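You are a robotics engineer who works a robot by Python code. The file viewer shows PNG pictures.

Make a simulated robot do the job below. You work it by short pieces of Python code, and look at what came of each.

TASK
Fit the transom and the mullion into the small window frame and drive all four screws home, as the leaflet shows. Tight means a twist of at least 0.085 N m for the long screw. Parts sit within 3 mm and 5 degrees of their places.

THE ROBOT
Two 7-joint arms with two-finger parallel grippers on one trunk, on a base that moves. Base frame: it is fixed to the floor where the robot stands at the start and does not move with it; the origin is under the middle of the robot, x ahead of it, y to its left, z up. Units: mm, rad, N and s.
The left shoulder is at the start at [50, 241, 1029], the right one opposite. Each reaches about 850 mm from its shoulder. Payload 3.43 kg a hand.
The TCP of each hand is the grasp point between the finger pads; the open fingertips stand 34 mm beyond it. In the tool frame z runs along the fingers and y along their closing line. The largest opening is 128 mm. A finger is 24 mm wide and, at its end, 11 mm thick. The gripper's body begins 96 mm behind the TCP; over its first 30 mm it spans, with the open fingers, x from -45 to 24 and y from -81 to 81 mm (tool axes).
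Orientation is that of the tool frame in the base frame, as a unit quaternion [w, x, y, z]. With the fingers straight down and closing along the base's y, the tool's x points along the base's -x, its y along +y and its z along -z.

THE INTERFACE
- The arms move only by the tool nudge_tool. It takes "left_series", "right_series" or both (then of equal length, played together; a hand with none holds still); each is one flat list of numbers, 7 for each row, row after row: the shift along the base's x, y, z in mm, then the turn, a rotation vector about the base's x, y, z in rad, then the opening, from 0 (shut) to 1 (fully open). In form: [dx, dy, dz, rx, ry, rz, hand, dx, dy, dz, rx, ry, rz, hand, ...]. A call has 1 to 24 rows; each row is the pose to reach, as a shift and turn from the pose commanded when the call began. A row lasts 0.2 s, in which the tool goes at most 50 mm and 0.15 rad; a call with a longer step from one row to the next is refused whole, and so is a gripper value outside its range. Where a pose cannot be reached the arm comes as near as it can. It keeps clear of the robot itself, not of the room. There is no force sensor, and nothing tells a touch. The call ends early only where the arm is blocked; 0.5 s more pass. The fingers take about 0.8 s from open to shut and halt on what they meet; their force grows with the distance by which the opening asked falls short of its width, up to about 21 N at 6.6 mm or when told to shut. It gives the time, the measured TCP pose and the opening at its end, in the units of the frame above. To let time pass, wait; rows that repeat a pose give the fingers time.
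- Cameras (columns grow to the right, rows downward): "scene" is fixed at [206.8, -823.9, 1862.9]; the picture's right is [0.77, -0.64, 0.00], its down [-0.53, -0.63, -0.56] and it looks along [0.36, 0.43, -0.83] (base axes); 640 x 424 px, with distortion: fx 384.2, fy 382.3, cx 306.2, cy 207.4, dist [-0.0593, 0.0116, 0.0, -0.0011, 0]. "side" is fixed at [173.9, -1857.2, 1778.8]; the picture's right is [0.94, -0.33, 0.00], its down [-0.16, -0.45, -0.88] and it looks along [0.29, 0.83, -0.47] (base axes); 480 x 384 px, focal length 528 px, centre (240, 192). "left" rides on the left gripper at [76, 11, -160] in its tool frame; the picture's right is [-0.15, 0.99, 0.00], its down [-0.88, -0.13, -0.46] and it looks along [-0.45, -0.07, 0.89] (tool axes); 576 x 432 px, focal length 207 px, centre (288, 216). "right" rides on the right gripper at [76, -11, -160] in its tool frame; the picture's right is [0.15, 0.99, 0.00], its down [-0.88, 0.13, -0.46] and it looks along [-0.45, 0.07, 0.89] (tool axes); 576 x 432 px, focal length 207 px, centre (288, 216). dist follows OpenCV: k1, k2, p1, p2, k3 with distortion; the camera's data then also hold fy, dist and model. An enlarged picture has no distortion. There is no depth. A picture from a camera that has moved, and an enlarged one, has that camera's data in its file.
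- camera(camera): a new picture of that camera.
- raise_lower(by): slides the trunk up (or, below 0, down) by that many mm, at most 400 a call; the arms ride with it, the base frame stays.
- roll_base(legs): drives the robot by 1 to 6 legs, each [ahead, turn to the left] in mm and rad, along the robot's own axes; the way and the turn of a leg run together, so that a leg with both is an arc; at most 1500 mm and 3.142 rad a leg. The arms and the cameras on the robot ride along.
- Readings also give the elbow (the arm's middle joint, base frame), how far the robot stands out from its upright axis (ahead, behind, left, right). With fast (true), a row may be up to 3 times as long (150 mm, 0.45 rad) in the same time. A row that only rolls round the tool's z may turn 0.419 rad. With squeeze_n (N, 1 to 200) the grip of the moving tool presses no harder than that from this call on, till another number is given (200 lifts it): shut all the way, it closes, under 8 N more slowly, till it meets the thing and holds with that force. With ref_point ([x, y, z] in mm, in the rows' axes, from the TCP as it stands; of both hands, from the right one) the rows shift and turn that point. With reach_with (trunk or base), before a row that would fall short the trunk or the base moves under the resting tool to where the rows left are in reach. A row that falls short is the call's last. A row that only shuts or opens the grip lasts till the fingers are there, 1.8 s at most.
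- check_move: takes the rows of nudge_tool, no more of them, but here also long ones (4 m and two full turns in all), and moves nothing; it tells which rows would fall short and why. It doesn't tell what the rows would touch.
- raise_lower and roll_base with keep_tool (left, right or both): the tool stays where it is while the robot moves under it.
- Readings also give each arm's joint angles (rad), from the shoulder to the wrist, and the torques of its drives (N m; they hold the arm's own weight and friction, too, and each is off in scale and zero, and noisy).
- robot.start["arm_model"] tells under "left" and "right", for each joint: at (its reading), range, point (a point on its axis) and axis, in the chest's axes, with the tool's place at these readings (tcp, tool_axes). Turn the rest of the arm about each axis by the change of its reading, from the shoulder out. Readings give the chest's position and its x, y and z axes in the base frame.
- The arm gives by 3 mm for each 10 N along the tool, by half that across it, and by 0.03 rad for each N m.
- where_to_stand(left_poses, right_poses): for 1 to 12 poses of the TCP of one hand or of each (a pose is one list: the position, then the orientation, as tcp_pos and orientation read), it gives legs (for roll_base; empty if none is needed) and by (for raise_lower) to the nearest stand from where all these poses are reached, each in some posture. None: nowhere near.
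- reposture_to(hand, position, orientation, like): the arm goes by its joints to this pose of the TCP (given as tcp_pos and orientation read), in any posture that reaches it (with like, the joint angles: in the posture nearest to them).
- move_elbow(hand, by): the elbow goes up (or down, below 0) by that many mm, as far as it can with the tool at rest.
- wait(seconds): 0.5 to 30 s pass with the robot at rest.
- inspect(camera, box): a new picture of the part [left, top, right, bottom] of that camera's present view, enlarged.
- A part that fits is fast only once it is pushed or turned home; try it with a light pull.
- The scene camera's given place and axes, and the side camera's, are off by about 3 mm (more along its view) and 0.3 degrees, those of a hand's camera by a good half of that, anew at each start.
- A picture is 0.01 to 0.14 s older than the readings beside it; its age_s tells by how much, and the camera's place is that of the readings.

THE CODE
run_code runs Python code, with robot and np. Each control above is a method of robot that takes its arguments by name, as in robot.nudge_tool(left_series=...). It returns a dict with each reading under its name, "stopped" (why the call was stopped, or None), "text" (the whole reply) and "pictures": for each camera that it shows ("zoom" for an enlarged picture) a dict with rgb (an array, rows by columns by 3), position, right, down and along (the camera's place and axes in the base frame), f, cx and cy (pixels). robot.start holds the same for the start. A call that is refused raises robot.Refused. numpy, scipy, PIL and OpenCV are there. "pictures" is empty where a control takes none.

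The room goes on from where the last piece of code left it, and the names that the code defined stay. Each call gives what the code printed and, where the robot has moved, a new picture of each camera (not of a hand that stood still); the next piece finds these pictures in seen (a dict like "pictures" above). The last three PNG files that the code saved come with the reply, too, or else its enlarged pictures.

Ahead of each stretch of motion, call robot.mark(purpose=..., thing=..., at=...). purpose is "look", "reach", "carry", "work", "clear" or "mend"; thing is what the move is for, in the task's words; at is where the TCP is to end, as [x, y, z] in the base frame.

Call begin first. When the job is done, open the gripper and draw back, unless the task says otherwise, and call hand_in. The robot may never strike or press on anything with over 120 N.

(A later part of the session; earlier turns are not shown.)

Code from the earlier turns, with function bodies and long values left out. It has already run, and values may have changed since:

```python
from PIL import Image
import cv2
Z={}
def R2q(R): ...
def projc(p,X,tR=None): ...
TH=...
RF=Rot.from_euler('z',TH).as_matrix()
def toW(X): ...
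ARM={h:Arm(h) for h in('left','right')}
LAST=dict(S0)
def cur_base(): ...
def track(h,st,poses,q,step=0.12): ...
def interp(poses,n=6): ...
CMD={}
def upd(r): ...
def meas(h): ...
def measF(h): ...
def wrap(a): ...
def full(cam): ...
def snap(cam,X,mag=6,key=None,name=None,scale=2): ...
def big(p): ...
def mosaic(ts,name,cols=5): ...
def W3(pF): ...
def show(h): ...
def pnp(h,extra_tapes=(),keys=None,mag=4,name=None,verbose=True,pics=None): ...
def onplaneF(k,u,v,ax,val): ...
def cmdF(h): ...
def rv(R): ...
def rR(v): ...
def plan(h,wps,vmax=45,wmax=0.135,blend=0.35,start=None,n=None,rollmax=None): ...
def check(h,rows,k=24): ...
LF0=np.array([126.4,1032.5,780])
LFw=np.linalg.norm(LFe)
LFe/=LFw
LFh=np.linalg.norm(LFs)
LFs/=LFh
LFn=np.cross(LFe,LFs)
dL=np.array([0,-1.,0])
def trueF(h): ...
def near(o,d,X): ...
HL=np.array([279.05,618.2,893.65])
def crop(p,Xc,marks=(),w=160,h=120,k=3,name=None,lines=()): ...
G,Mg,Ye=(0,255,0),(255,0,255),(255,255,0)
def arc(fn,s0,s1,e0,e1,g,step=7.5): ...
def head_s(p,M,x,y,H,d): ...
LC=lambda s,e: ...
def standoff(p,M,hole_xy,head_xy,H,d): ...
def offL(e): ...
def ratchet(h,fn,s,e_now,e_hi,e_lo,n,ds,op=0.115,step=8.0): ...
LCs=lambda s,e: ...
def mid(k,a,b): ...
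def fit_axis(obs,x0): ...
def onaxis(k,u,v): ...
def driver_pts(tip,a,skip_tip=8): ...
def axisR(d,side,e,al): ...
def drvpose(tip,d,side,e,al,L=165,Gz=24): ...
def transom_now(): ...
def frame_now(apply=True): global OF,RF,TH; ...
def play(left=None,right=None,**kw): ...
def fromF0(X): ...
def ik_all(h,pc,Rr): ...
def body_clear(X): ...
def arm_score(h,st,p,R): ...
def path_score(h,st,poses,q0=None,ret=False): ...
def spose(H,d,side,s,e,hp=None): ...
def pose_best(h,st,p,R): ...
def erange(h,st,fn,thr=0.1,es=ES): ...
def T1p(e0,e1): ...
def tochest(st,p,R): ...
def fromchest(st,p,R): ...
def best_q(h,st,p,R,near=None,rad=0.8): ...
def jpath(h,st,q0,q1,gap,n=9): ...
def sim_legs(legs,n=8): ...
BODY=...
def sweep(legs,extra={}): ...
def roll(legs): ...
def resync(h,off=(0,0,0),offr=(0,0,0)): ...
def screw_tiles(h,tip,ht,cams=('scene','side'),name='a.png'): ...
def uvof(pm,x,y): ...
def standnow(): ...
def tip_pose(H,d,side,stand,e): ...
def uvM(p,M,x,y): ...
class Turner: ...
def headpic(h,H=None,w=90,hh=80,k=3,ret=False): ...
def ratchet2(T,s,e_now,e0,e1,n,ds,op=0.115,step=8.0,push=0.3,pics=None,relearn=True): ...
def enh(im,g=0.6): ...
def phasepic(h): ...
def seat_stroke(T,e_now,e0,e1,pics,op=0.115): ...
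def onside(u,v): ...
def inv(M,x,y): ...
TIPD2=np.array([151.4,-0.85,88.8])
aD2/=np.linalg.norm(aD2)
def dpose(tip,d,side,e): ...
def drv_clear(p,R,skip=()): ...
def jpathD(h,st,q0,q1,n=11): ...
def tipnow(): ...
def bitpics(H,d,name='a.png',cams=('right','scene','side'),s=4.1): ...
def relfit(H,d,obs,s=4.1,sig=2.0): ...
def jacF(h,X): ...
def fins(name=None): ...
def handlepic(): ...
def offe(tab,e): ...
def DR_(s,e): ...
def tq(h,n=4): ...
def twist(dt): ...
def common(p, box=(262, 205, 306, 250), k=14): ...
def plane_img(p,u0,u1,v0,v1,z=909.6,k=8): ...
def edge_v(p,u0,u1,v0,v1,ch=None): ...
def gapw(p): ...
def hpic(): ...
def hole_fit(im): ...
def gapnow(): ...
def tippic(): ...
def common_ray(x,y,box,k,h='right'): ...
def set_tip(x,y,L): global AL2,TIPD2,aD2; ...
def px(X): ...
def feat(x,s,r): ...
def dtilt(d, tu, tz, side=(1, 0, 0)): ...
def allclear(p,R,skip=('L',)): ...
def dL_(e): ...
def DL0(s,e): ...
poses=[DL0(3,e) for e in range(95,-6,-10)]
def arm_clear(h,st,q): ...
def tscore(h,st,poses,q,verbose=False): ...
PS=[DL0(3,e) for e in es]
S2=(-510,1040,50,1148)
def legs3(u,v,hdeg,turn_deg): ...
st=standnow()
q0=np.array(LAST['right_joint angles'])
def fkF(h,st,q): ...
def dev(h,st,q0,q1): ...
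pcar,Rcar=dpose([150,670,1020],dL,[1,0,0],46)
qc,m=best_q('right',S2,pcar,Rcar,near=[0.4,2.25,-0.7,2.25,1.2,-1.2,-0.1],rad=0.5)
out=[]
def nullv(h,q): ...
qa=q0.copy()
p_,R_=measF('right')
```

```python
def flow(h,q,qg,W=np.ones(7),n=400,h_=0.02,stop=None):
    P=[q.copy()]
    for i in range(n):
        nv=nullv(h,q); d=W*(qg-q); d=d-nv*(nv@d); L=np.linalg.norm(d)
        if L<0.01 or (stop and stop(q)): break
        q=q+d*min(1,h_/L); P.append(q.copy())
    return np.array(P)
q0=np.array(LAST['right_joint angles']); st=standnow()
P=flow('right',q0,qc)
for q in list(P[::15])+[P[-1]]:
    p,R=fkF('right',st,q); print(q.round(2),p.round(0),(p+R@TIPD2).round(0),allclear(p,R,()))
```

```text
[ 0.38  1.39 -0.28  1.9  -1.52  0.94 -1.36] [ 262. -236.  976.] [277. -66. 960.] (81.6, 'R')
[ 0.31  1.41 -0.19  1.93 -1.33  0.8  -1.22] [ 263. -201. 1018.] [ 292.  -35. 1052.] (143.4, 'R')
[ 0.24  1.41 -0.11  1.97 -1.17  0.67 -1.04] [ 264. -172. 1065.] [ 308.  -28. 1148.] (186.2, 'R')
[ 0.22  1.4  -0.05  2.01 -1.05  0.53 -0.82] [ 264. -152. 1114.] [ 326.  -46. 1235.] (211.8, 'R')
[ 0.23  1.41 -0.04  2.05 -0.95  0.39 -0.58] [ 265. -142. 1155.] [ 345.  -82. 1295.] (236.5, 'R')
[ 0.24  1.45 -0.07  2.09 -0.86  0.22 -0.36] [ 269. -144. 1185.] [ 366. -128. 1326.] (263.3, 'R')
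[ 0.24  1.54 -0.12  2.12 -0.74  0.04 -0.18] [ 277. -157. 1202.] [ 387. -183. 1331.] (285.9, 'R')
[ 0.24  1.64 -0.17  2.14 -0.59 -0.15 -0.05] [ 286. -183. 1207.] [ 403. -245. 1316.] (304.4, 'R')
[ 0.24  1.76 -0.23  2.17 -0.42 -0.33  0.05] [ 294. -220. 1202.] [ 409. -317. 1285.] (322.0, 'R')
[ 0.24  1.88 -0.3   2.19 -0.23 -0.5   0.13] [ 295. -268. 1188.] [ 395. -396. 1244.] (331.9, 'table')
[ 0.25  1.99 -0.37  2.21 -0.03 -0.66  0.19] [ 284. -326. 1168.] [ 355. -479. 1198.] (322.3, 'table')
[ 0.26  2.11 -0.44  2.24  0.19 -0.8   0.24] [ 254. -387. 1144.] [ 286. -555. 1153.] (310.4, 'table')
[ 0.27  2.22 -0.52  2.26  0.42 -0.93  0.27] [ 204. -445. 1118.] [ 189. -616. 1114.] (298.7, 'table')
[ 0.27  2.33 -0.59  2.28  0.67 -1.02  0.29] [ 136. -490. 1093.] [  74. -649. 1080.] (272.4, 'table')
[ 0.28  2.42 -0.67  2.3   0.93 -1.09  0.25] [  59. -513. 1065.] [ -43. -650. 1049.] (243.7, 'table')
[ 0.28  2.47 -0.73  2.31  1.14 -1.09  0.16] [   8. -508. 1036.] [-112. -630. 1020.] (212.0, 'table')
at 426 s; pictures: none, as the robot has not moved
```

```python
def rows_from_joint_path(h,P,g=0.0,wmax=0.125,vmax=42,ease=(True,True),end=None):
    st=standnow(); F=[fkF(h,st,q) for q in P]; pc,Rc=cmdF(h); dp=pc-F[0][0]; dRm=Rc@F[0][1].T
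    F=[(p+dp,dRm@R) for p,R in F]
    c=np.r_[0,np.cumsum([max(np.linalg.norm(b[0]-a[0])/vmax,np.linalg.norm(rv(b[1]@a[1].T))/wmax) for a,b in zip(F[:-1],F[1:])])]
    T=c[-1]; N=int(np.ceil(T+1.0)); ta=min(max(N-T,0.01),N/2); v=T/(N-ta)
    S=lambda t: v*t*t/(2*ta) if t<ta else (T-v*(N-t)**2/(2*ta) if t>N-ta else v*(t-ta/2))
    out=[]
    for i in range(1,N+1):
        x=np.interp(S(i),c,np.arange(len(c))); j=min(int(x),len(F)-2); f=x-j
        out.append((F[j][0]*(1-f)+F[j+1][0]*f,rR(f*rv(F[j+1][1]@F[j][1].T))@F[j][1],g))
    return out
CMD['right']=meas('right')
rowsAll=rows_from_joint_path('right',P); print(len(rowsAll)); check('right',rowsAll)
tr=track('right',st,[(r[0],r[1]) for r in rowsAll],q0); print(tr[-1])
P1=flow('right',q0,qc,stop=lambda q:q[5]<0.2); rows1=rows_from_joint_path('right',P1)
robot.mark(purpose='carry',thing='screwdriver to the left side screw',at=W3(pcar))
r=play(right=rows1); show('right'); print(P1[-1].round(2))
```

```text
36
check right every row is in reach
(array([ 0.254,  2.492, -0.73 ,  2.314,  1.144, -1.056,  0.175]), np.float64(2.531528465991738e-06))
right t=429.4 pos [ 270.8 -142.5 1187.2] gap 33.0 q [ 0.23  1.45 -0.07  2.09 -0.83  0.2  -0.34] elbow [-173. -434. 1118.] | meas-cmd [ 0.6  2.4 -0.8] [ 0.002 -0.002  0.006] tq [7.6, 8.03, 7.06, -0.38, 0.14, -1.06, -0.03] chest [184.9, -282.0, 1147.8]
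[ 0.24  1.46 -0.07  2.09 -0.84  0.2  -0.33]
at 429 s; pictures: scene, right, side
```

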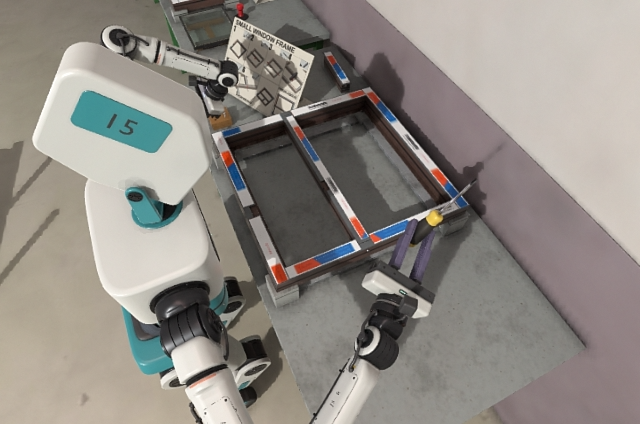

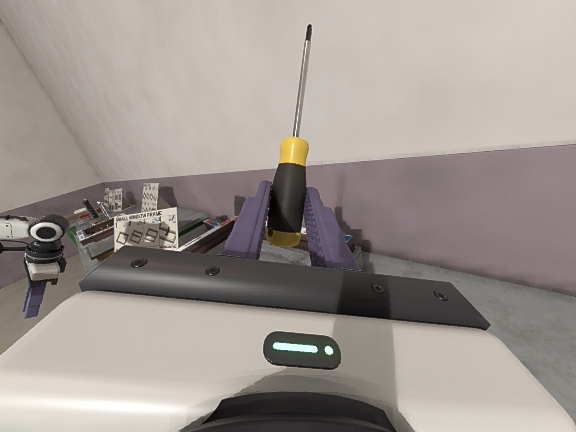

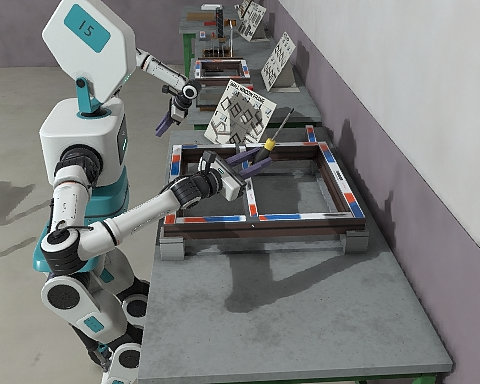

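```python
q0=np.array(LAST['right_joint angles']); st=standnow(); best=[]
for tp,e in (([150,670,1020],46),([160,680,1030],55),([150,690,1030],50)):
    pc_,Rc_=dpose(tp,dL,[1,0,0],e); qg,m=best_q('right',S2,pc_,Rc_,near=[0.4,2.25,-0.7,2.25,1.2,-1.2,-0.1],rad=0.5)
    for W in ([1,1,1,1,1,1,1],[1,1,1,1,2,1,1],[1,1,1,1,1,2,1],[1,1,1,1,1,1,2],[1,1,1,1,2,1,0.5],[1,1,1,1,0.6,1,1]):
        P=flow('right',q0,qg,np.array(W,float),n=500)
        ch=interp([fkF('right',S2,P[-1]),DL0(10,50)],8)+PS
        m,cl,_=tscore('right',S2,ch,P[-1]); print(tp,e,W,P[-1].round(2),m,cl,len(P)); best.append((m,tp,e,W,P))
```

```text
[150, 670, 1020] 46 [1, 1, 1, 1, 1, 1, 1] [ 0.28  2.46 -0.73  2.31  1.14 -1.09  0.16] 0.1 (95, 'block') 146
[150, 670, 1020] 46 [1, 1, 1, 1, 2, 1, 1] [ 0.12  2.61 -0.78  2.31  1.11 -0.89  0.31] 0.03 (96, 'block') 153
[150, 670, 1020] 46 [1, 1, 1, 1, 1, 2, 1] [ 0.5   2.28 -0.75  2.31  1.09 -1.32  0.03] 0.11 (47, 'block') 146
[150, 670, 1020] 46 [1, 1, 1, 1, 1, 1, 2] [ 0.25  2.5  -0.74  2.31  1.14 -1.05  0.11] 0.07 (95, 'block') 147
[150, 670, 1020] 46 [1, 1, 1, 1, 2, 1, 0.5] [ 0.19  2.56 -0.75  2.31  1.12 -0.97  0.45] 0.03 (96, 'block') 153
[150, 670, 1020] 46 [1, 1, 1, 1, 0.6, 1, 1] [ 0.41  2.35 -0.73  2.31  1.12 -1.24  0.08] 0.2 (94, 'block') 148
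[160, 680, 1030] 55 [1, 1, 1, 1, 1, 1, 1] [ 0.29  2.4  -0.62  2.14  1.41 -1.17 -0.17] 0.17 (94, 'block') 158
[160, 680, 1030] 55 [1, 1, 1, 1, 2, 1, 1] [ 0.11  2.58 -0.69  2.14  1.41 -0.93 -0.11] 0.03 (96, 'block') 171
[160, 680, 1030] 55 [1, 1, 1, 1, 1, 2, 1] [ 0.51  2.17 -0.62  2.14  1.29 -1.42 -0.23] 0.11 (94, 'block') 153
[160, 680, 1030] 55 [1, 1, 1, 1, 1, 1, 2] [ 0.26  2.42 -0.62  2.14  1.43 -1.14 -0.19] 0.14 (95, 'block') 157
[160, 680, 1030] 55 [1, 1, 1, 1, 2, 1, 0.5] [ 0.17  2.52 -0.66  2.14  1.39 -1.01 -0.03] 0.04 (96, 'block') 175
[160, 680, 1030] 55 [1, 1, 1, 1, 0.6, 1, 1] [ 0.42  2.25 -0.6   2.14  1.34 -1.35 -0.2 ] 0.11 (47, 'block') 155
[150, 690, 1030] 50 [1, 1, 1, 1, 1, 1, 1] [ 0.25  2.45 -0.6   2.25  1.32 -1.15  0.02] 0.12 (95, 'block') 153
[150, 690, 1030] 50 [1, 1, 1, 1, 2, 1, 1] [ 0.09  2.63 -0.67  2.25  1.3  -0.91  0.11] 0.03 (95, 'block') 164
[150, 690, 1030] 50 [1, 1, 1, 1, 1, 2, 1] [ 0.48  2.21 -0.62  2.25  1.22 -1.39 -0.08] 0.1 (47, 'block') 149
[150, 690, 1030] 50 [1, 1, 1, 1, 1, 1, 2] [ 0.22  2.48 -0.61  2.25  1.33 -1.1  -0.01] 0.09 (95, 'block') 153
[150, 690, 1030] 50 [1, 1, 1, 1, 2, 1, 0.5] [ 0.14  2.57 -0.64  2.25  1.3  -0.98  0.22] 0.03 (96, 'block') 166
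[150, 690, 1030] 50 [1, 1, 1, 1, 0.6, 1, 1] [ 0.38  2.31 -0.59  2.25  1.26 -1.32 -0.03] 0.26 (94, 'block') 151
at 429 s; pictures: none, as the robot has not moved
```

```python
P=best[-1][4]; rows2=rows_from_joint_path('right',P); print(min(allclear(r[0],r[1],()) for r in rows2)); check('right',rows2)
r=play(right=rows2); show('right'); print(P[-1].round(2))
legs=legs3(*S2[:3],-65); print(legs); sweep(legs,{'right':driver_pts(TIPD2,aD2,0)})
```

```text
(222.8, 'table')
check right every row is in reach
right t=434.3 pos [  28.2 -491.8 1046.7] gap 33.0 q [ 0.48  2.2  -0.61  2.25  1.2  -1.44 -0.07] elbow [-268. -381. 1309.] | meas-cmd [-1.3  0.3 -1.3] [-0.006  0.    -0.003] tq [2.77, 8.36, 5.7, -3.27, -0.78, -0.59, -0.1] chest [184.1, -282.6, 1146.1]
[ 0.38  2.31 -0.59  2.25  1.26 -1.32 -0.03]
[[0.0, 1.98844783638679], [689.3286918138143, 0.0], [322.52507063584716, -1.1344640137963142]]
end [-514.4 1041.2   50.1 1146.1] {'left': (135.5, 'F'), 'left arm': (278.8, 'F'), 'right': (92.8, 'R'), 'right arm': (286.1, 'F'), 'right load': (104.9, 'T'), 'body_u': -9}
at 434 s; pictures: scene, right, side
```

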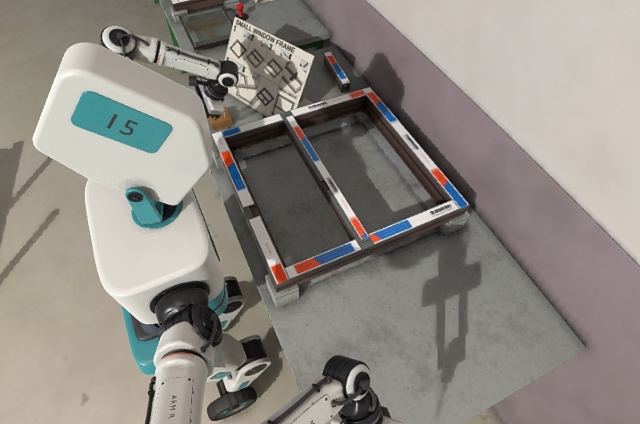

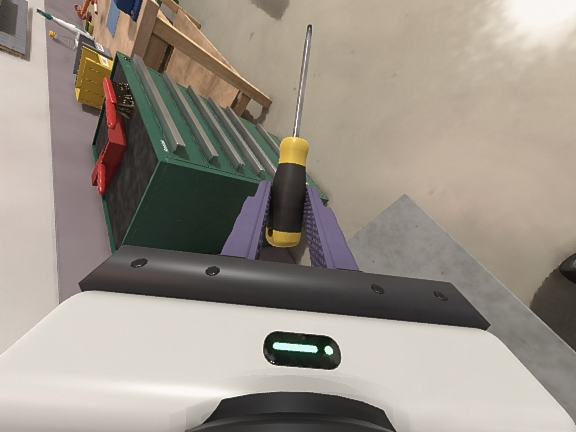

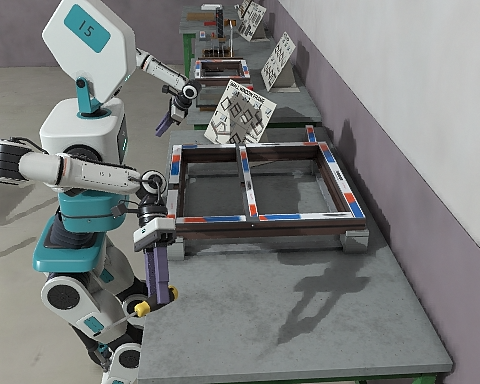

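```python
def legs_back(u,v,hdeg,back,h1deg):
    x,y,h=cur_base(); h1=TH+np.radians(h1deg); d1=wrap(h1-h); k=np.sin(d1/2)/(d1/2); x+=back*k*np.cos(h+d1/2); y+=back*k*np.sin(h+d1/2)
    t=toW([u,v,0])[:2]; dl=wrap(TH+np.radians(hdeg)-h1)
    a=np.array([np.cos(h1),np.sin(h1)]); b=np.array([np.cos(h1+dl/2),np.sin(h1+dl/2)])*np.sin(dl/2)/(dl/2)
    L=np.linalg.solve(np.stack([a,b],1),t-[x,y]); return [[float(back),float(d1)],[float(L[0]),0.0],[float(L[1]),float(dl)]]
print(BODY)
for back,h1 in ((-250,100),(-200,105),(-250,104),(-200,102)):
    legs=legs_back(*S2[:3],back,h1); print(np.round(legs,2).tolist()); sweep(legs,{'right':driver_pts(TIPD2,aD2,0)})
```

```text
[[  10.  190.]
 [  10. -190.]
 [-190.  190.]
 [-190. -190.]
 [ -30.  195.]
 [ -30. -195.]
 [  60.  195.]
 [  60. -195.]
 [ 135.  110.]
 [ 135. -110.]
 [-280.    0.]
 [-280.  120.]
 [-280. -120.]]
[[-250.0, 1.73], [927.14, 0.0], [197.2, -0.87]]
end [-514.7 1040.7   50.1 1146.1] {'left': (145.3, 'F'), 'left arm': (284.3, 'F'), 'right': (92.8, 'R'), 'right arm': (286.1, 'F'), 'right load': (86.5, 'leaf'), 'body_u': -136}
[[-200.0, 1.81], [810.69, 0.0], [301.68, -0.96]]
end [-514.6 1040.8   50.1 1146.1] {'left': (144.8, 'F'), 'left arm': (284.2, 'F'), 'right': (92.8, 'L'), 'right arm': (286.1, 'F'), 'right load': (104.9, 'T'), 'body_u': -129}
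[[-250.0, 1.8], [800.7, 0.0], [344.65, -0.94]]
end [-514.6 1040.8   50.1 1146.1] {'left': (148.4, 'F'), 'left arm': (286.4, 'F'), 'right': (92.8, 'R'), 'right arm': (286.1, 'F'), 'right load': (104.9, 'L'), 'body_u': -135}
[[-200.0, 1.76], [903.04, 0.0], [193.58, -0.91]]
end [-514.6 1040.8   50.1 1146.1] {'left': (142.5, 'F'), 'left arm': (282.6, 'F'), 'right': (92.8, 'L'), 'right arm': (286.1, 'F'), 'right load': (79.4, 'leaf'), 'body_u': -129}
at 434 s; pictures: none, as the robot has not moved
```

```python
legs=legs_back(*S2[:3],-200,105)
r=roll(legs); show('right'); show('left'); pnp('right')
```

```text
stand [-507.4 1039.6   49.8 1146.6] ['cut short: leg 1']
right t=445.7 pos [ 139.3  856.5 1047.3] gap 33.0 q [ 0.48  2.2  -0.6   2.25  1.2  -1.45 -0.07] elbow [-137.  704. 1308.] | meas-cmd [-0.3 -1.2 -0.7] [-0.003 -0.002 -0.002] tq [2.95, 8.06, 5.67, -3.1, -0.87, -0.58, -0.11] chest [193.1, 675.3, 1146.6]
left t=445.7 pos [-761.4 1554.9  975.7] gap 20.4 q [-0.19  2.09 -0.16  1.94  1.83 -1.76  0.38] elbow [-835. 1441. 1291.] | meas-cmd [ 0.1 -0.4 -0.5] [ 0.003  0.    -0.002] tq [6.46, 10.01, 4.54, -1.98, 0.12, -0.8, 0.15] chest [193.1, 675.3, 1146.6]
pnp right N 815 med 0.06 pn [ 1.01 -0.55 -0.37] [0.002 0.001 0.001] sd [0.54 0.47 0.71] [0.001 0.001 0.001]
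   true [ 139.    854.99 1047.34] true-meas [-0.29 -1.48  0.04] [ 0.002 -0.002  0.002] true-cmd [-0.62 -2.67 -0.63] [-0.001 -0.004  0.   ]
at 446 s; pictures: scene, right, left, side, 968_zoom.png, 969_zoom.png, 970_zoom.png
```

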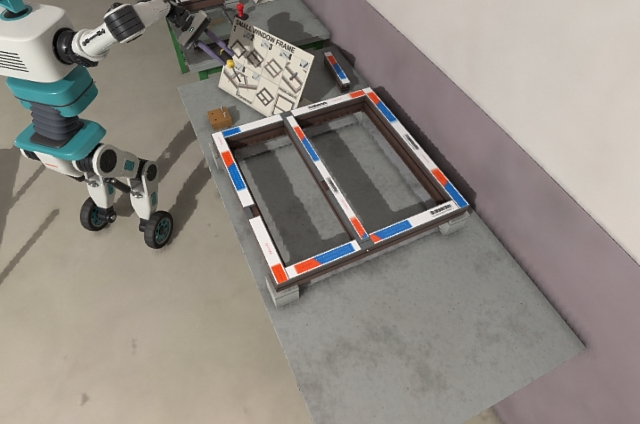

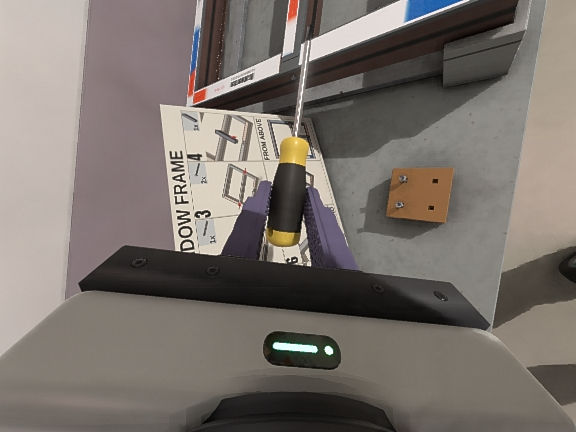

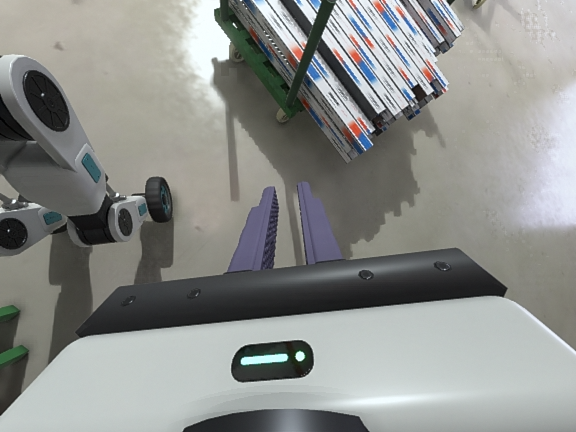

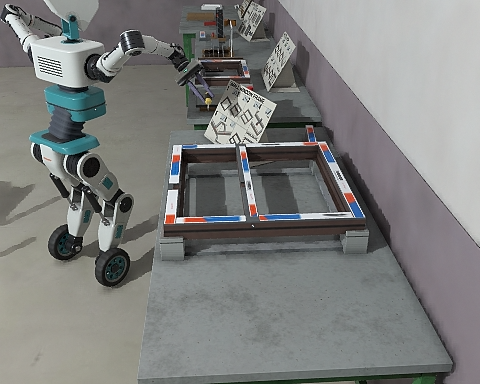

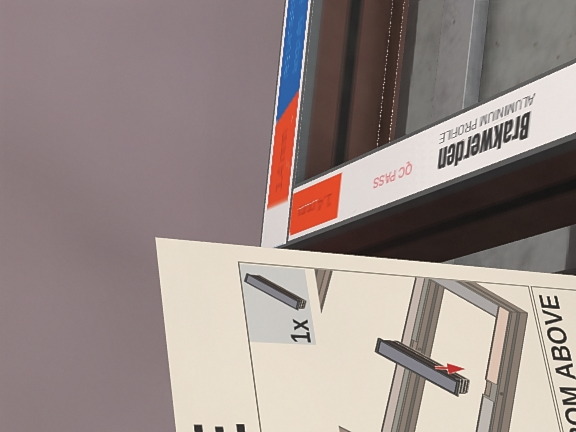

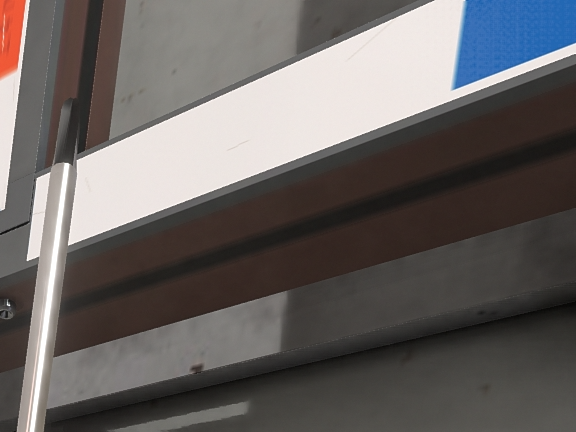

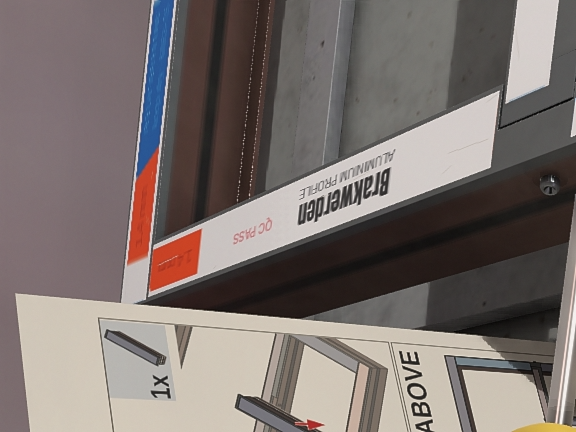

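```python
print([l for l in r['text'].split('\n') if not l.startswith(('left_','right_'))])
frame_now()
p=snap('right',toW(HL-dL*4),6,'Lhead0')
def cross_lines(H,d,ph,s=4.1,rr=3.2,side=(1,0,0)):
    out=[]; side=np.array(side,float)
    for a in (ph,ph+90):
        w=side*np.cos(np.radians(a))-np.array([0,0,1.])*np.sin(np.radians(a)); out.append((np.array([H-d*s-w*rr,H-d*s+w*rr]),G))
    return out
im=enh(crop(p,HL-dL*4,w=60,h=60,k=5)[0]); im2=crop(p,HL-dL*4,w=60,h=60,k=5,lines=cross_lines(HL,dL,0))[0]; mosaic([im,enh(im2)],'a.png',2)
f=full('right'); im=big(f) if f.get('scale',1)>1 else cv2.resize(big(f),None,fx=2,fy=2)
C=np.array([LF0,LF0+LFe*LFw,LF0+LFe*LFw+LFs*LFh,LF0+LFs*LFh]); print(C.round(0))
q=projc(f,toW(np.array([C[i]*(1-s)+C[(i+1)%4]*s for i in range(4) for s in np.linspace(0,1,20)])))*(1 if f.get('scale',1)>1 else 2)
for a in q:
    if np.abs(a).max()<3000: cv2.circle(im,(int(a[0]),int(a[1])),2,(0,255,0),-1)
Image.fromarray(im).save('b.png')
```

```text
['t: 445.7', 'trunk travel left (down, up): [-318.0, 83.0]', 'robot x, y, heading: [190.8, 674.8, 0.607]', 'stands out: [417.0, 280.0, 579.0, 657.0]', 'chest position: [193.1, 675.3, 1146.6]', 'chest axes: [[0.8255, 0.5644, -0.0002], [-0.5644, 0.8255, 0.0001], [0.0003, 0.0, 1.0]]', 'cut short: leg 1']
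obj [320.   307.99   0.  ] [ 0.  0. -0.] sd [0.03 0.03 0.01] [0. 0. 0.] [('scene', 215, 0.21), ('scene', 300, 0.43), ('scene', 194, 0.21), ('scene', 241, 0.25), ('scene', 296, 0.48), ('scene', 249, 0.2), ('scene', 166, 0.25), ('side', 148, 0.26), ('side', 229, 0.23), ('side', 241, 0.17)]
[[ 126. 1032.  780.]
 [ 305.  649.  780.]
 [ 439.  711. 1044.]
 [ 260. 1095. 1044.]]
at 446 s; pictures: a.png, b.png
```

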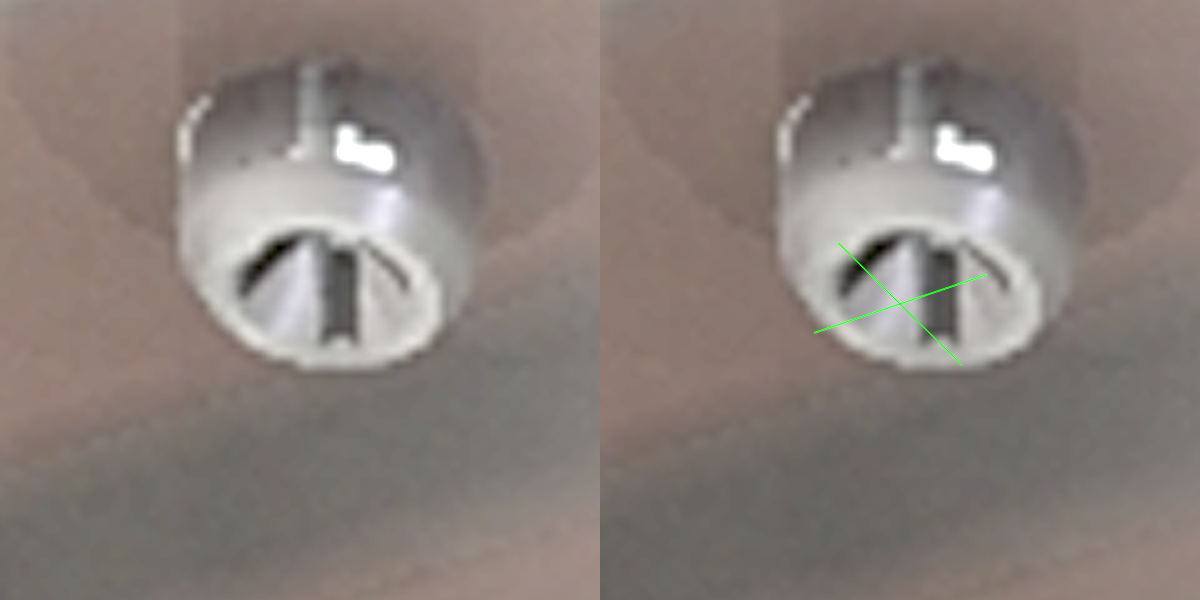

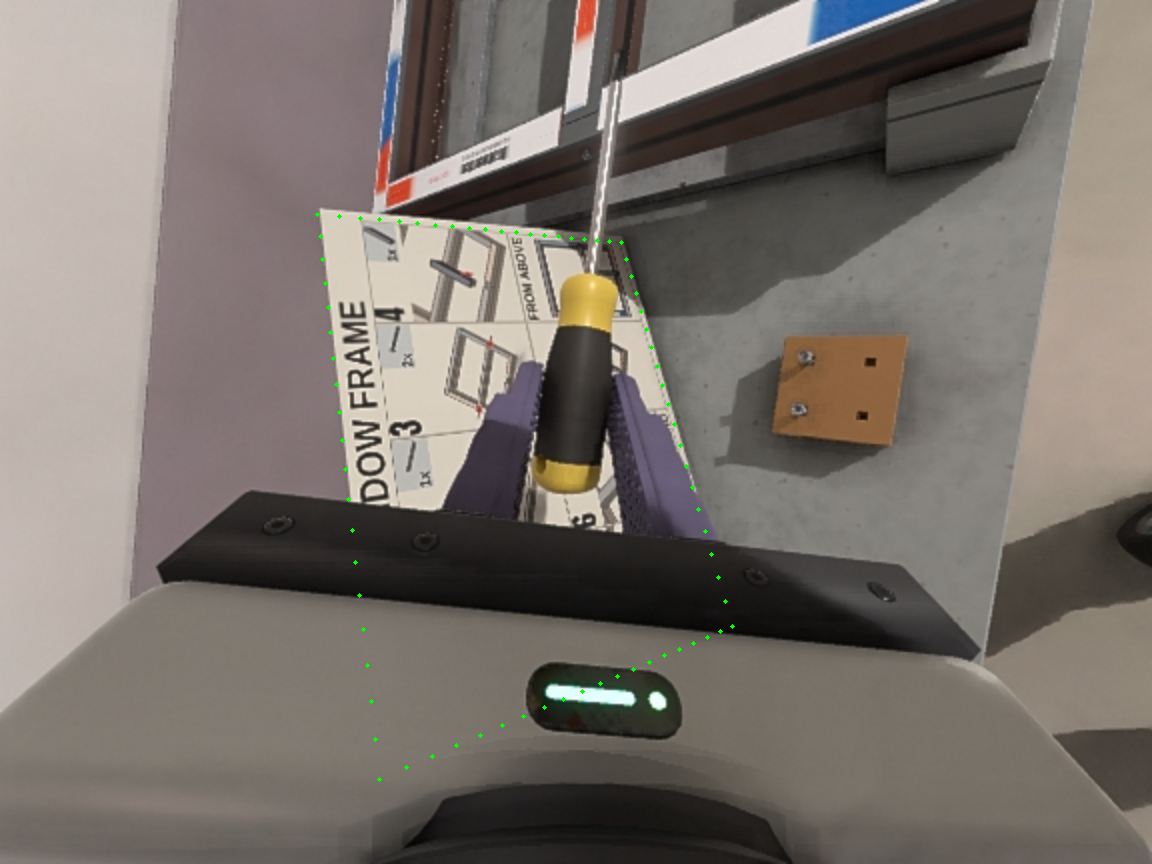

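```python
def leaf_img(p,a0,a1,b0,b1,off=0,k=3):
    A,B=np.meshgrid(np.arange(a0,a1,1/k),np.arange(b0,b1,1/k)); X=LF0+A[...,None]*LFe+B[...,None]*LFs+off*LFn; q=projc(p,toW(X.reshape(-1,3))).reshape(*A.shape,2).astype(np.float32)
    return cv2.remap(big(p),q[...,0],q[...,1],cv2.INTER_CUBIC)
print(LFn,LFw,LFh); ims=[]
for (a,b) in ((370,150),(290,190),(370,230),(200,200)):
    X=LF0+a*LFe+b*LFs; ps=[snap('right',toW(X),3),snap('scene',toW(X),6),snap('side',toW(X),6)]; out=[]
    for j in (1,2):
        sc=[]
        for off in np.arange(-8,8.1,0.5):
            A=leaf_img(ps[0],a-35,a+35,b-35,b+35,off).mean(2).astype(np.float32); B=leaf_img(ps[j],a-35,a+35,b-35,b+35,off).mean(2).astype(np.float32)
            hp=lambda I:cv2.GaussianBlur(I,(0,0),2)-cv2.GaussianBlur(I,(0,0),10); sc.append((round(float(np.corrcoef(hp(A).ravel(),hp(B).ravel())[0,1]),2),off))
        out.append(max(sc))
    print(a,b,out); ims+=[leaf_img(p,a-35,a+35,b-35,b+35)[::-1] for p in ps]
mosaic(ims,'a.png',6)
```

```text
[-0.792 -0.369  0.486] 423.26607470951416 302.5471921099618
370 150 [(0.85, np.float64(5.5)), (0.76, np.float64(4.5))]
290 190 [(0.71, np.float64(5.0)), (0.77, np.float64(4.0))]
370 230 [(0.64, np.float64(4.0)), (0.64, np.float64(3.0))]
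200 200 [(0.11, np.float64(5.5)), (0.11, np.float64(3.5))]
at 446 s; pictures: a.png
```

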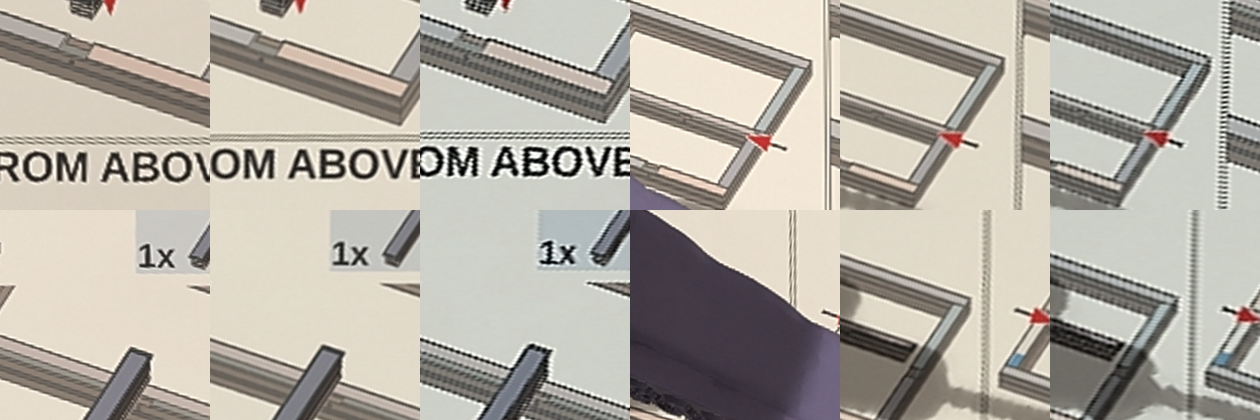

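```python
LF0=LF0+4.8*LFn
tab={}
for e in (0,5,15,40,70,80,90,95,99):
    out=[]
    for tmax in (6,7,8,9):
        b=max((allclear(*dpose(HL-dL*7,dtilt(dL,tmax*np.cos(a),tmax*np.sin(a)),[1,0,0],e)),round(np.degrees(a))) for a in np.radians(np.arange(10,91,5)))
        out.append(b)
    print(e,out)
```

```text
0 [((7.0, 'block'), 60), ((9.5, 'leaf'), 60), ((11.8, 'leaf'), 60), ((14.2, 'leaf'), 60)]
5 [((10.8, 'leaf'), 30), ((13.4, 'leaf'), 35), ((16.0, 'block'), 35), ((18.4, 'leaf'), 40)]
15 [((11.7, 'leaf'), 30), ((14.8, 'leaf'), 35), ((18.0, 'leaf'), 35), ((21.2, 'leaf'), 35)]
40 [((11.7, 'leaf'), 30), ((14.8, 'leaf'), 35), ((18.0, 'leaf'), 35), ((21.2, 'leaf'), 35)]
70 [((7.7, 'leaf'), 35), ((10.4, 'leaf'), 35), ((13.1, 'leaf'), 35), ((15.9, 'leaf'), 35)]
80 [((6.0, 'leaf'), 35), ((8.7, 'leaf'), 35), ((11.4, 'leaf'), 30), ((14.1, 'leaf'), 30)]
90 [((5.1, 'leaf'), 35), ((7.8, 'leaf'), 35), ((10.5, 'leaf'), 30), ((13.2, 'leaf'), 30)]
95 [((2.2, 'leaf'), 45), ((6.1, 'leaf'), 45), ((10.1, 'leaf'), 40), ((13.1, 'leaf'), 30)]
99 [((0.2, 'leaf'), 55), ((0.2, 'leaf'), 75), ((2.0, 'leaf'), 45), ((6.0, 'leaf'), 40)]
at 446 s; pictures: none, as the robot has not moved
```

```python
def dL_(e):
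    t=np.interp(e,[0,15,60,85,95],[7.0,6.2,6.6,7.5,8.0]); a=np.radians(np.interp(e,[0,12,85,95],[60,38,35,40])); return dtilt(dL,t*np.cos(a),t*np.sin(a))
OTL={0:np.zeros(3),95:np.zeros(3)}
def DL_(s,e): return dpose(HL-dL*4-dL_(e)*(s-4)-offe(OTL,e),dL_(e),[1,0,0],e)
resync('right'); st=standnow(); q0=np.array(LAST['right_joint angles'])
wps=[(*dpose([250,640,925],dtilt(dL,10,6),[1,0,0],80),0.0),(*dpose(HL-dL*13+[-4,0,3],dtilt(dL,7.5,6),[1,0,0],92),0.0)]
rowsR=plan('right',wps,blend=0.4,vmax=35,wmax=0.11)
rows2=arc(DL_,3,3,94,0,0.0,7)+arc(DL_,7,7,0,94,0.0,7)
tr=track('right',st,[(r[0],r[1]) for r in rowsR+rows2],q0)
for r,(q,e) in zip(rowsR+rows2,tr): print((r[0]+r[1]@TIPD2).round(0),q.round(2),round(e,4),allclear(r[0],r[1]),arm_clear('right',st,q))
check('right',rowsR+rows2[:15])
```

```text
[ 157.  682. 1026.] [ 0.49  2.2  -0.63  2.22  1.22 -1.42 -0.11] 0.0 (132.5, 'leaf') (203, 'body')
[ 173.  675. 1011.] [ 0.5   2.19 -0.68  2.14  1.27 -1.36 -0.24] 0.0001 (121.1, 'leaf') (205, 'body')
[192. 666. 990.] [ 0.5   2.16 -0.71  2.03  1.34 -1.3  -0.41] 0.0 (105.7, 'leaf') (209, 'body')
[212. 658. 970.] [ 0.48  2.11 -0.73  1.9   1.42 -1.28 -0.59] 0.0 (88.5, 'leaf') (213, 'body')
[230. 649. 948.] [ 0.45  2.04 -0.73  1.75  1.49 -1.29 -0.77] 0.0 (70.4, 'T') (219, 'body')
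[248. 641. 928.] [ 0.4   1.95 -0.67  1.58  1.54 -1.34 -0.95] 0.0 (48.9, 'T') (225, 'body')
[262. 636. 911.] [ 0.28  1.79 -0.47  1.37  1.49 -1.5  -1.09] 0.0001 (36.5, 'leaf') (200, 'leaf')
[272. 632. 900.] [ 0.43  1.45 -0.2   1.16  1.06 -1.84 -1.29] 0.0 (21.8, 'leaf') (158, 'leaf')
[275. 631. 897.] [ 0.57  1.37 -0.24  1.08  0.95 -1.89 -1.36] 0.0 (17.0, 'leaf') (145, 'leaf')
[279. 621. 894.] [ 0.58  1.36 -0.25  1.05  0.91 -1.86 -1.35] 0.0 (11.1, 'leaf') (140, 'leaf')
[279. 621. 894.] [ 0.09  1.66 -0.21  1.23  1.33 -1.53 -1.11] 0.0 (10.8, 'leaf') (170, 'leaf')
[279. 621. 894.] [ 0.22  1.82 -0.55  1.39  1.45 -1.29 -0.95] 0.0001 (11.0, 'leaf') (193, 'leaf')
[279. 621. 894.] [ 0.27  1.91 -0.7   1.52  1.43 -1.13 -0.78] 0.0 (11.6, 'leaf') (212, 'leaf')
[279. 621. 894.] [ 0.29  1.98 -0.81  1.64  1.32 -0.99 -0.59] 0.0 (12.6, 'leaf') (223, 'body')
[279. 621. 894.] [ 0.31  2.02 -0.89  1.74  1.16 -0.9  -0.37] 0.0 (14.1, 'leaf') (221, 'body')
[279. 621. 894.] [ 0.32  2.04 -0.96  1.83  0.95 -0.86 -0.12] 0.0 (14.6, 'leaf') (220, 'body')
[279. 621. 894.] [ 0.36  2.03 -1.04  1.9   0.71 -0.87  0.12] 0.0 (14.4, 'leaf') (220, 'body')
[279. 621. 894.] [ 0.4   2.01 -1.12  1.95  0.49 -0.93  0.33] 0.0 (14.2, 'leaf') (212, 'block')
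[279. 621. 894.] [ 0.43  1.97 -1.2   1.98  0.29 -1.02  0.52] 0.0 (14.0, 'leaf') (192, 'block')
[279. 621. 894.] [ 0.44  1.92 -1.27  1.99  0.12 -1.12  0.67] 0.0 (13.8, 'leaf') (170, 'block')
[279. 621. 894.] [ 0.44  1.87 -1.32  1.98 -0.03 -1.24  0.8 ] 0.0 (13.6, 'leaf') (147, 'block')
[279. 621. 894.] [ 0.43  1.8  -1.36  1.96 -0.14 -1.36  0.92] 0.0 (14.2, 'leaf') (124, 'block')
[279. 621. 894.] [ 0.43  1.73 -1.38  1.91 -0.21 -1.47  1.01] 0.0001 (12.2, 'leaf') (103, 'block')
[279. 621. 894.] [ 0.43  1.7  -1.39  1.88 -0.24 -1.52  1.04] 0.0 (9.9, 'block') (92, 'block')
[279. 625. 894.] [ 0.44  1.73 -1.38  1.91 -0.21 -1.47  1.  ] 0.0 (11.2, 'leaf') (103, 'block')
[279. 625. 894.] [ 0.44  1.8  -1.36  1.96 -0.13 -1.36  0.9 ] 0.0001 (13.1, 'leaf') (124, 'block')
[279. 625. 894.] [ 0.46  1.86 -1.32  1.99 -0.02 -1.25  0.79] 0.0 (12.5, 'leaf') (146, 'block')
[279. 625. 894.] [ 0.46  1.92 -1.27  2.    0.12 -1.14  0.66] 0.0 (12.7, 'leaf') (169, 'block')
[279. 625. 894.] [ 0.46  1.96 -1.21  1.99  0.29 -1.03  0.49] 0.0 (12.9, 'leaf') (191, 'block')
[279. 625. 894.] [ 0.44  2.   -1.13  1.96  0.49 -0.95  0.31] 0.0 (13.1, 'leaf') (210, 'block')
[279. 625. 894.] [ 0.4   2.02 -1.05  1.9   0.71 -0.9   0.1 ] 0.0 (13.3, 'leaf') (221, 'body')
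[279. 625. 894.] [ 0.35  2.03 -0.96  1.83  0.94 -0.88 -0.13] 0.0 (13.5, 'leaf') (221, 'body')
[279. 625. 894.] [ 0.3   2.01 -0.87  1.75  1.16 -0.91 -0.36] 0.0 (13.1, 'leaf') (221, 'body')
[279. 625. 894.] [ 0.26  1.98 -0.78  1.64  1.33 -0.99 -0.58] 0.0 (11.6, 'leaf') (223, 'body')
[279. 625. 894.] [ 0.22  1.92 -0.67  1.52  1.44 -1.11 -0.77] 0.0 (10.6, 'leaf') (211, 'leaf')
[279. 625. 894.] [ 0.15  1.84 -0.51  1.39  1.48 -1.27 -0.94] 0.0 (10.0, 'leaf') (193, 'leaf')
[279. 625. 894.] [-0.03  1.71 -0.15  1.24  1.4  -1.49 -1.09] 0.0 (9.8, 'leaf') (170, 'leaf')
[279. 625. 894.] [-0.54  1.8   0.22  1.05  1.59 -1.5  -1.22] 0.0 (10.1, 'leaf') (152, 'leaf')
[279. 625. 894.] [-0.69  1.87  0.27  0.95  1.71 -1.5  -1.31] 0.0 (10.4, 'leaf') (142, 'leaf')
check right every row is in reach
at 446 s; pictures: scene, side
```

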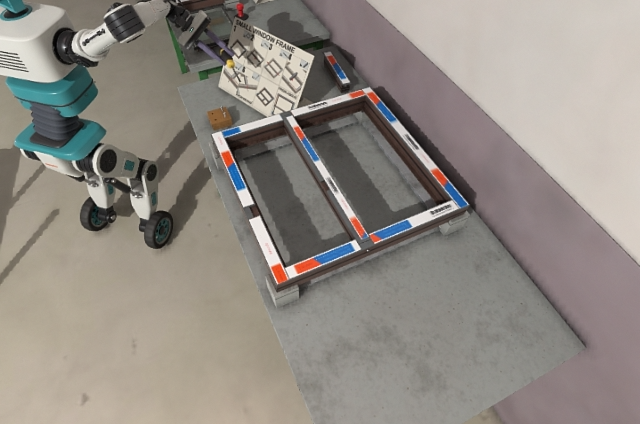

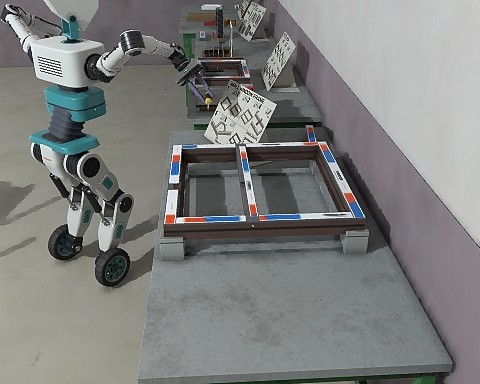

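```python
r=play(right=rowsR); show('right'); pnp('right'); bitpics(HL,dL,cams=('right','scene'))
t,R=trueF('right'); print(allclear(t,R))
def handview(name='b.png',cams=(('scene',4),('side',6))):
    t,R=trueF('right'); mosaic([cv2.resize(big(snap(c,toW(t-R[:,2]*30),m)),(720,520)) for c,m in cams],name,2)
handview()
```

```text
right t=448.1 pos [253.3 797.8 936.4] gap 33.0 q [ 0.59  1.36 -0.23  1.08  0.92 -1.9  -1.36] elbow [ -25.  769. 1098.] | meas-cmd [-0.5  0.9  0.3] [-0.005  0.    -0.   ] tq [7.5, 12.38, 5.19, 1.7, -0.47, -0.32, -0.1] chest [193.2, 675.4, 1147.0]
pnp right N 108 med 0.04 pn [-0.39 -0.15  0.63] [-0.     0.001  0.001] sd [0.53 0.29 0.64] [0.002 0.001 0.001]
   true [252.23 797.42 936.91] true-meas [-1.03 -0.41  0.51] [ 0.001  0.001 -0.001] true-cmd [-1.55  0.51  0.82] [-0.004  0.002 -0.002]
tip-H [-5.86 13.32  4.43] axis [ 0.128 -0.987 -0.1  ]
(18.5, 'leaf')
at 448 s; pictures: scene, right, side, a.png, b.png
```

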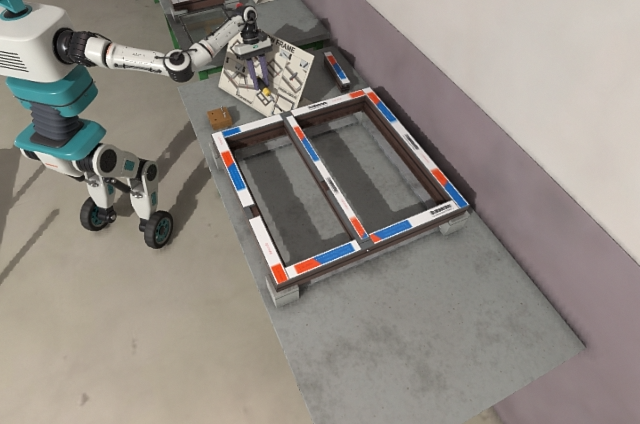

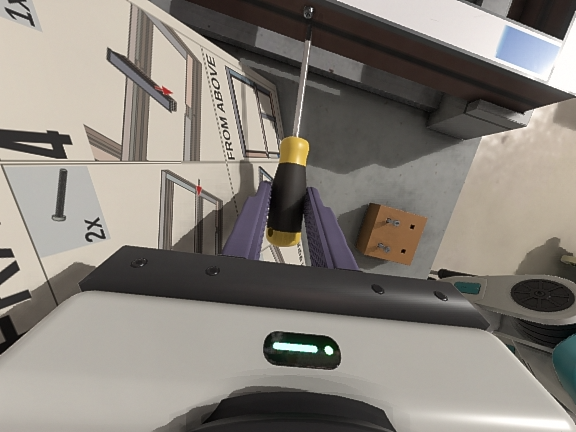

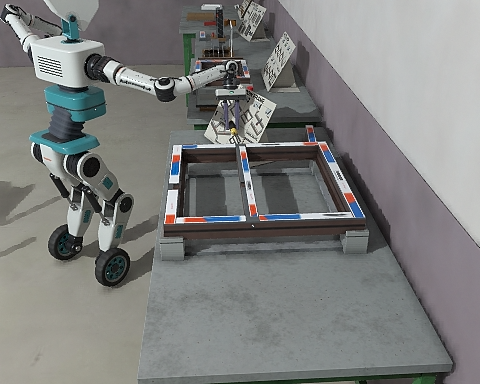

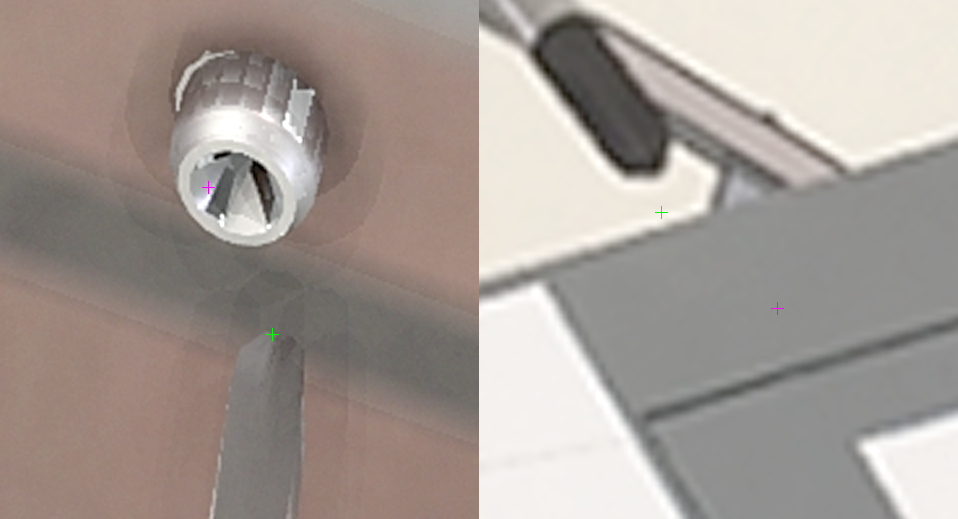

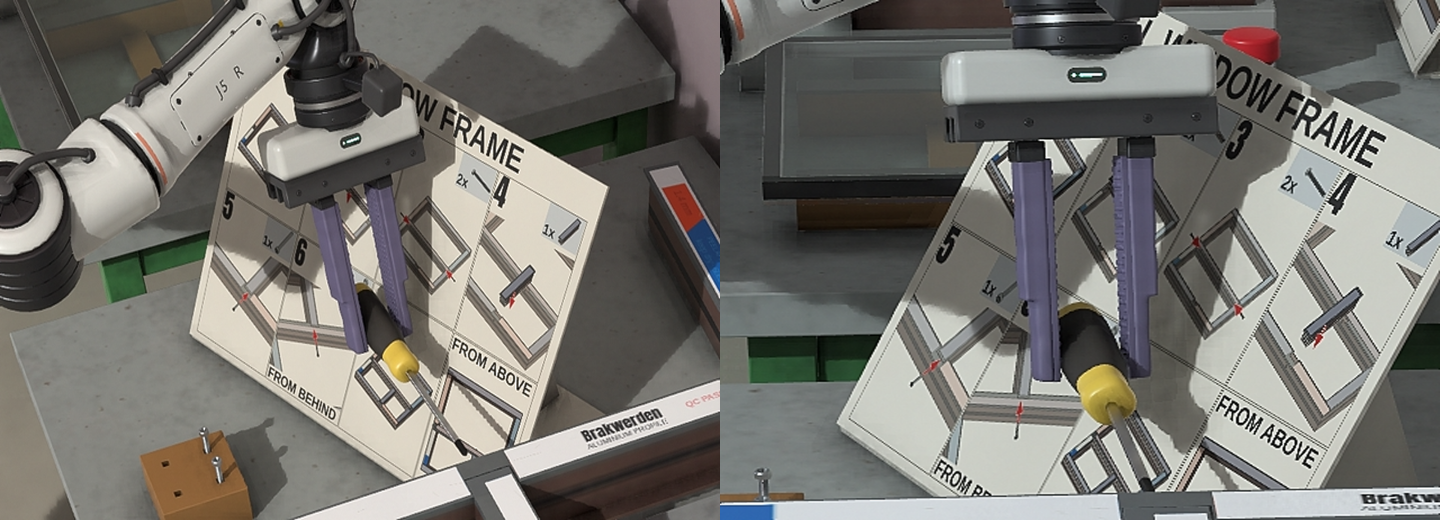

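```python
bitpics(HL,dL,cams=('right','scene','side'))
tipm=relfit(HL,dL,[('right',(238,195),(272,336),0),('scene',(295,309),(169,173),0)],sig=4)
pc,Rc_=cmdF('right'); print(tipm-(pc+Rc_@TIPD2))
p=Z['bp_right']; Hh=onplaneF('bp_right',*inv(crop(p,(HL-dL*4.1+tipnow()[0])/2,w=240/1.3,h=260/1.3,k=1.3)[1],238,195),1,HL[1]+4.1); print(Hh)
ims=[enh(crop(p,Hh,w=55,h=55,k=4,lines=cross_lines(Hh,dL,ph,s=0))[0]) for ph in (45,52,59)]; mosaic(ims,'b.png',3)
Image.fromarray(tippic()).save('c.png')
```

```text
tip-H [-5.86 13.32  4.43] axis [ 0.128 -0.987 -0.1  ]
corr [1.19 2.01 2.46] sd [0.14 0.16 0.21] res [ 9.  4. 13. -3.] tip-H [-4.67 15.33  6.89]
[-0.669  2.331  3.894]
[277.22 622.3  893.88]
at 448 s; pictures: a.png, b.png, c.png
```

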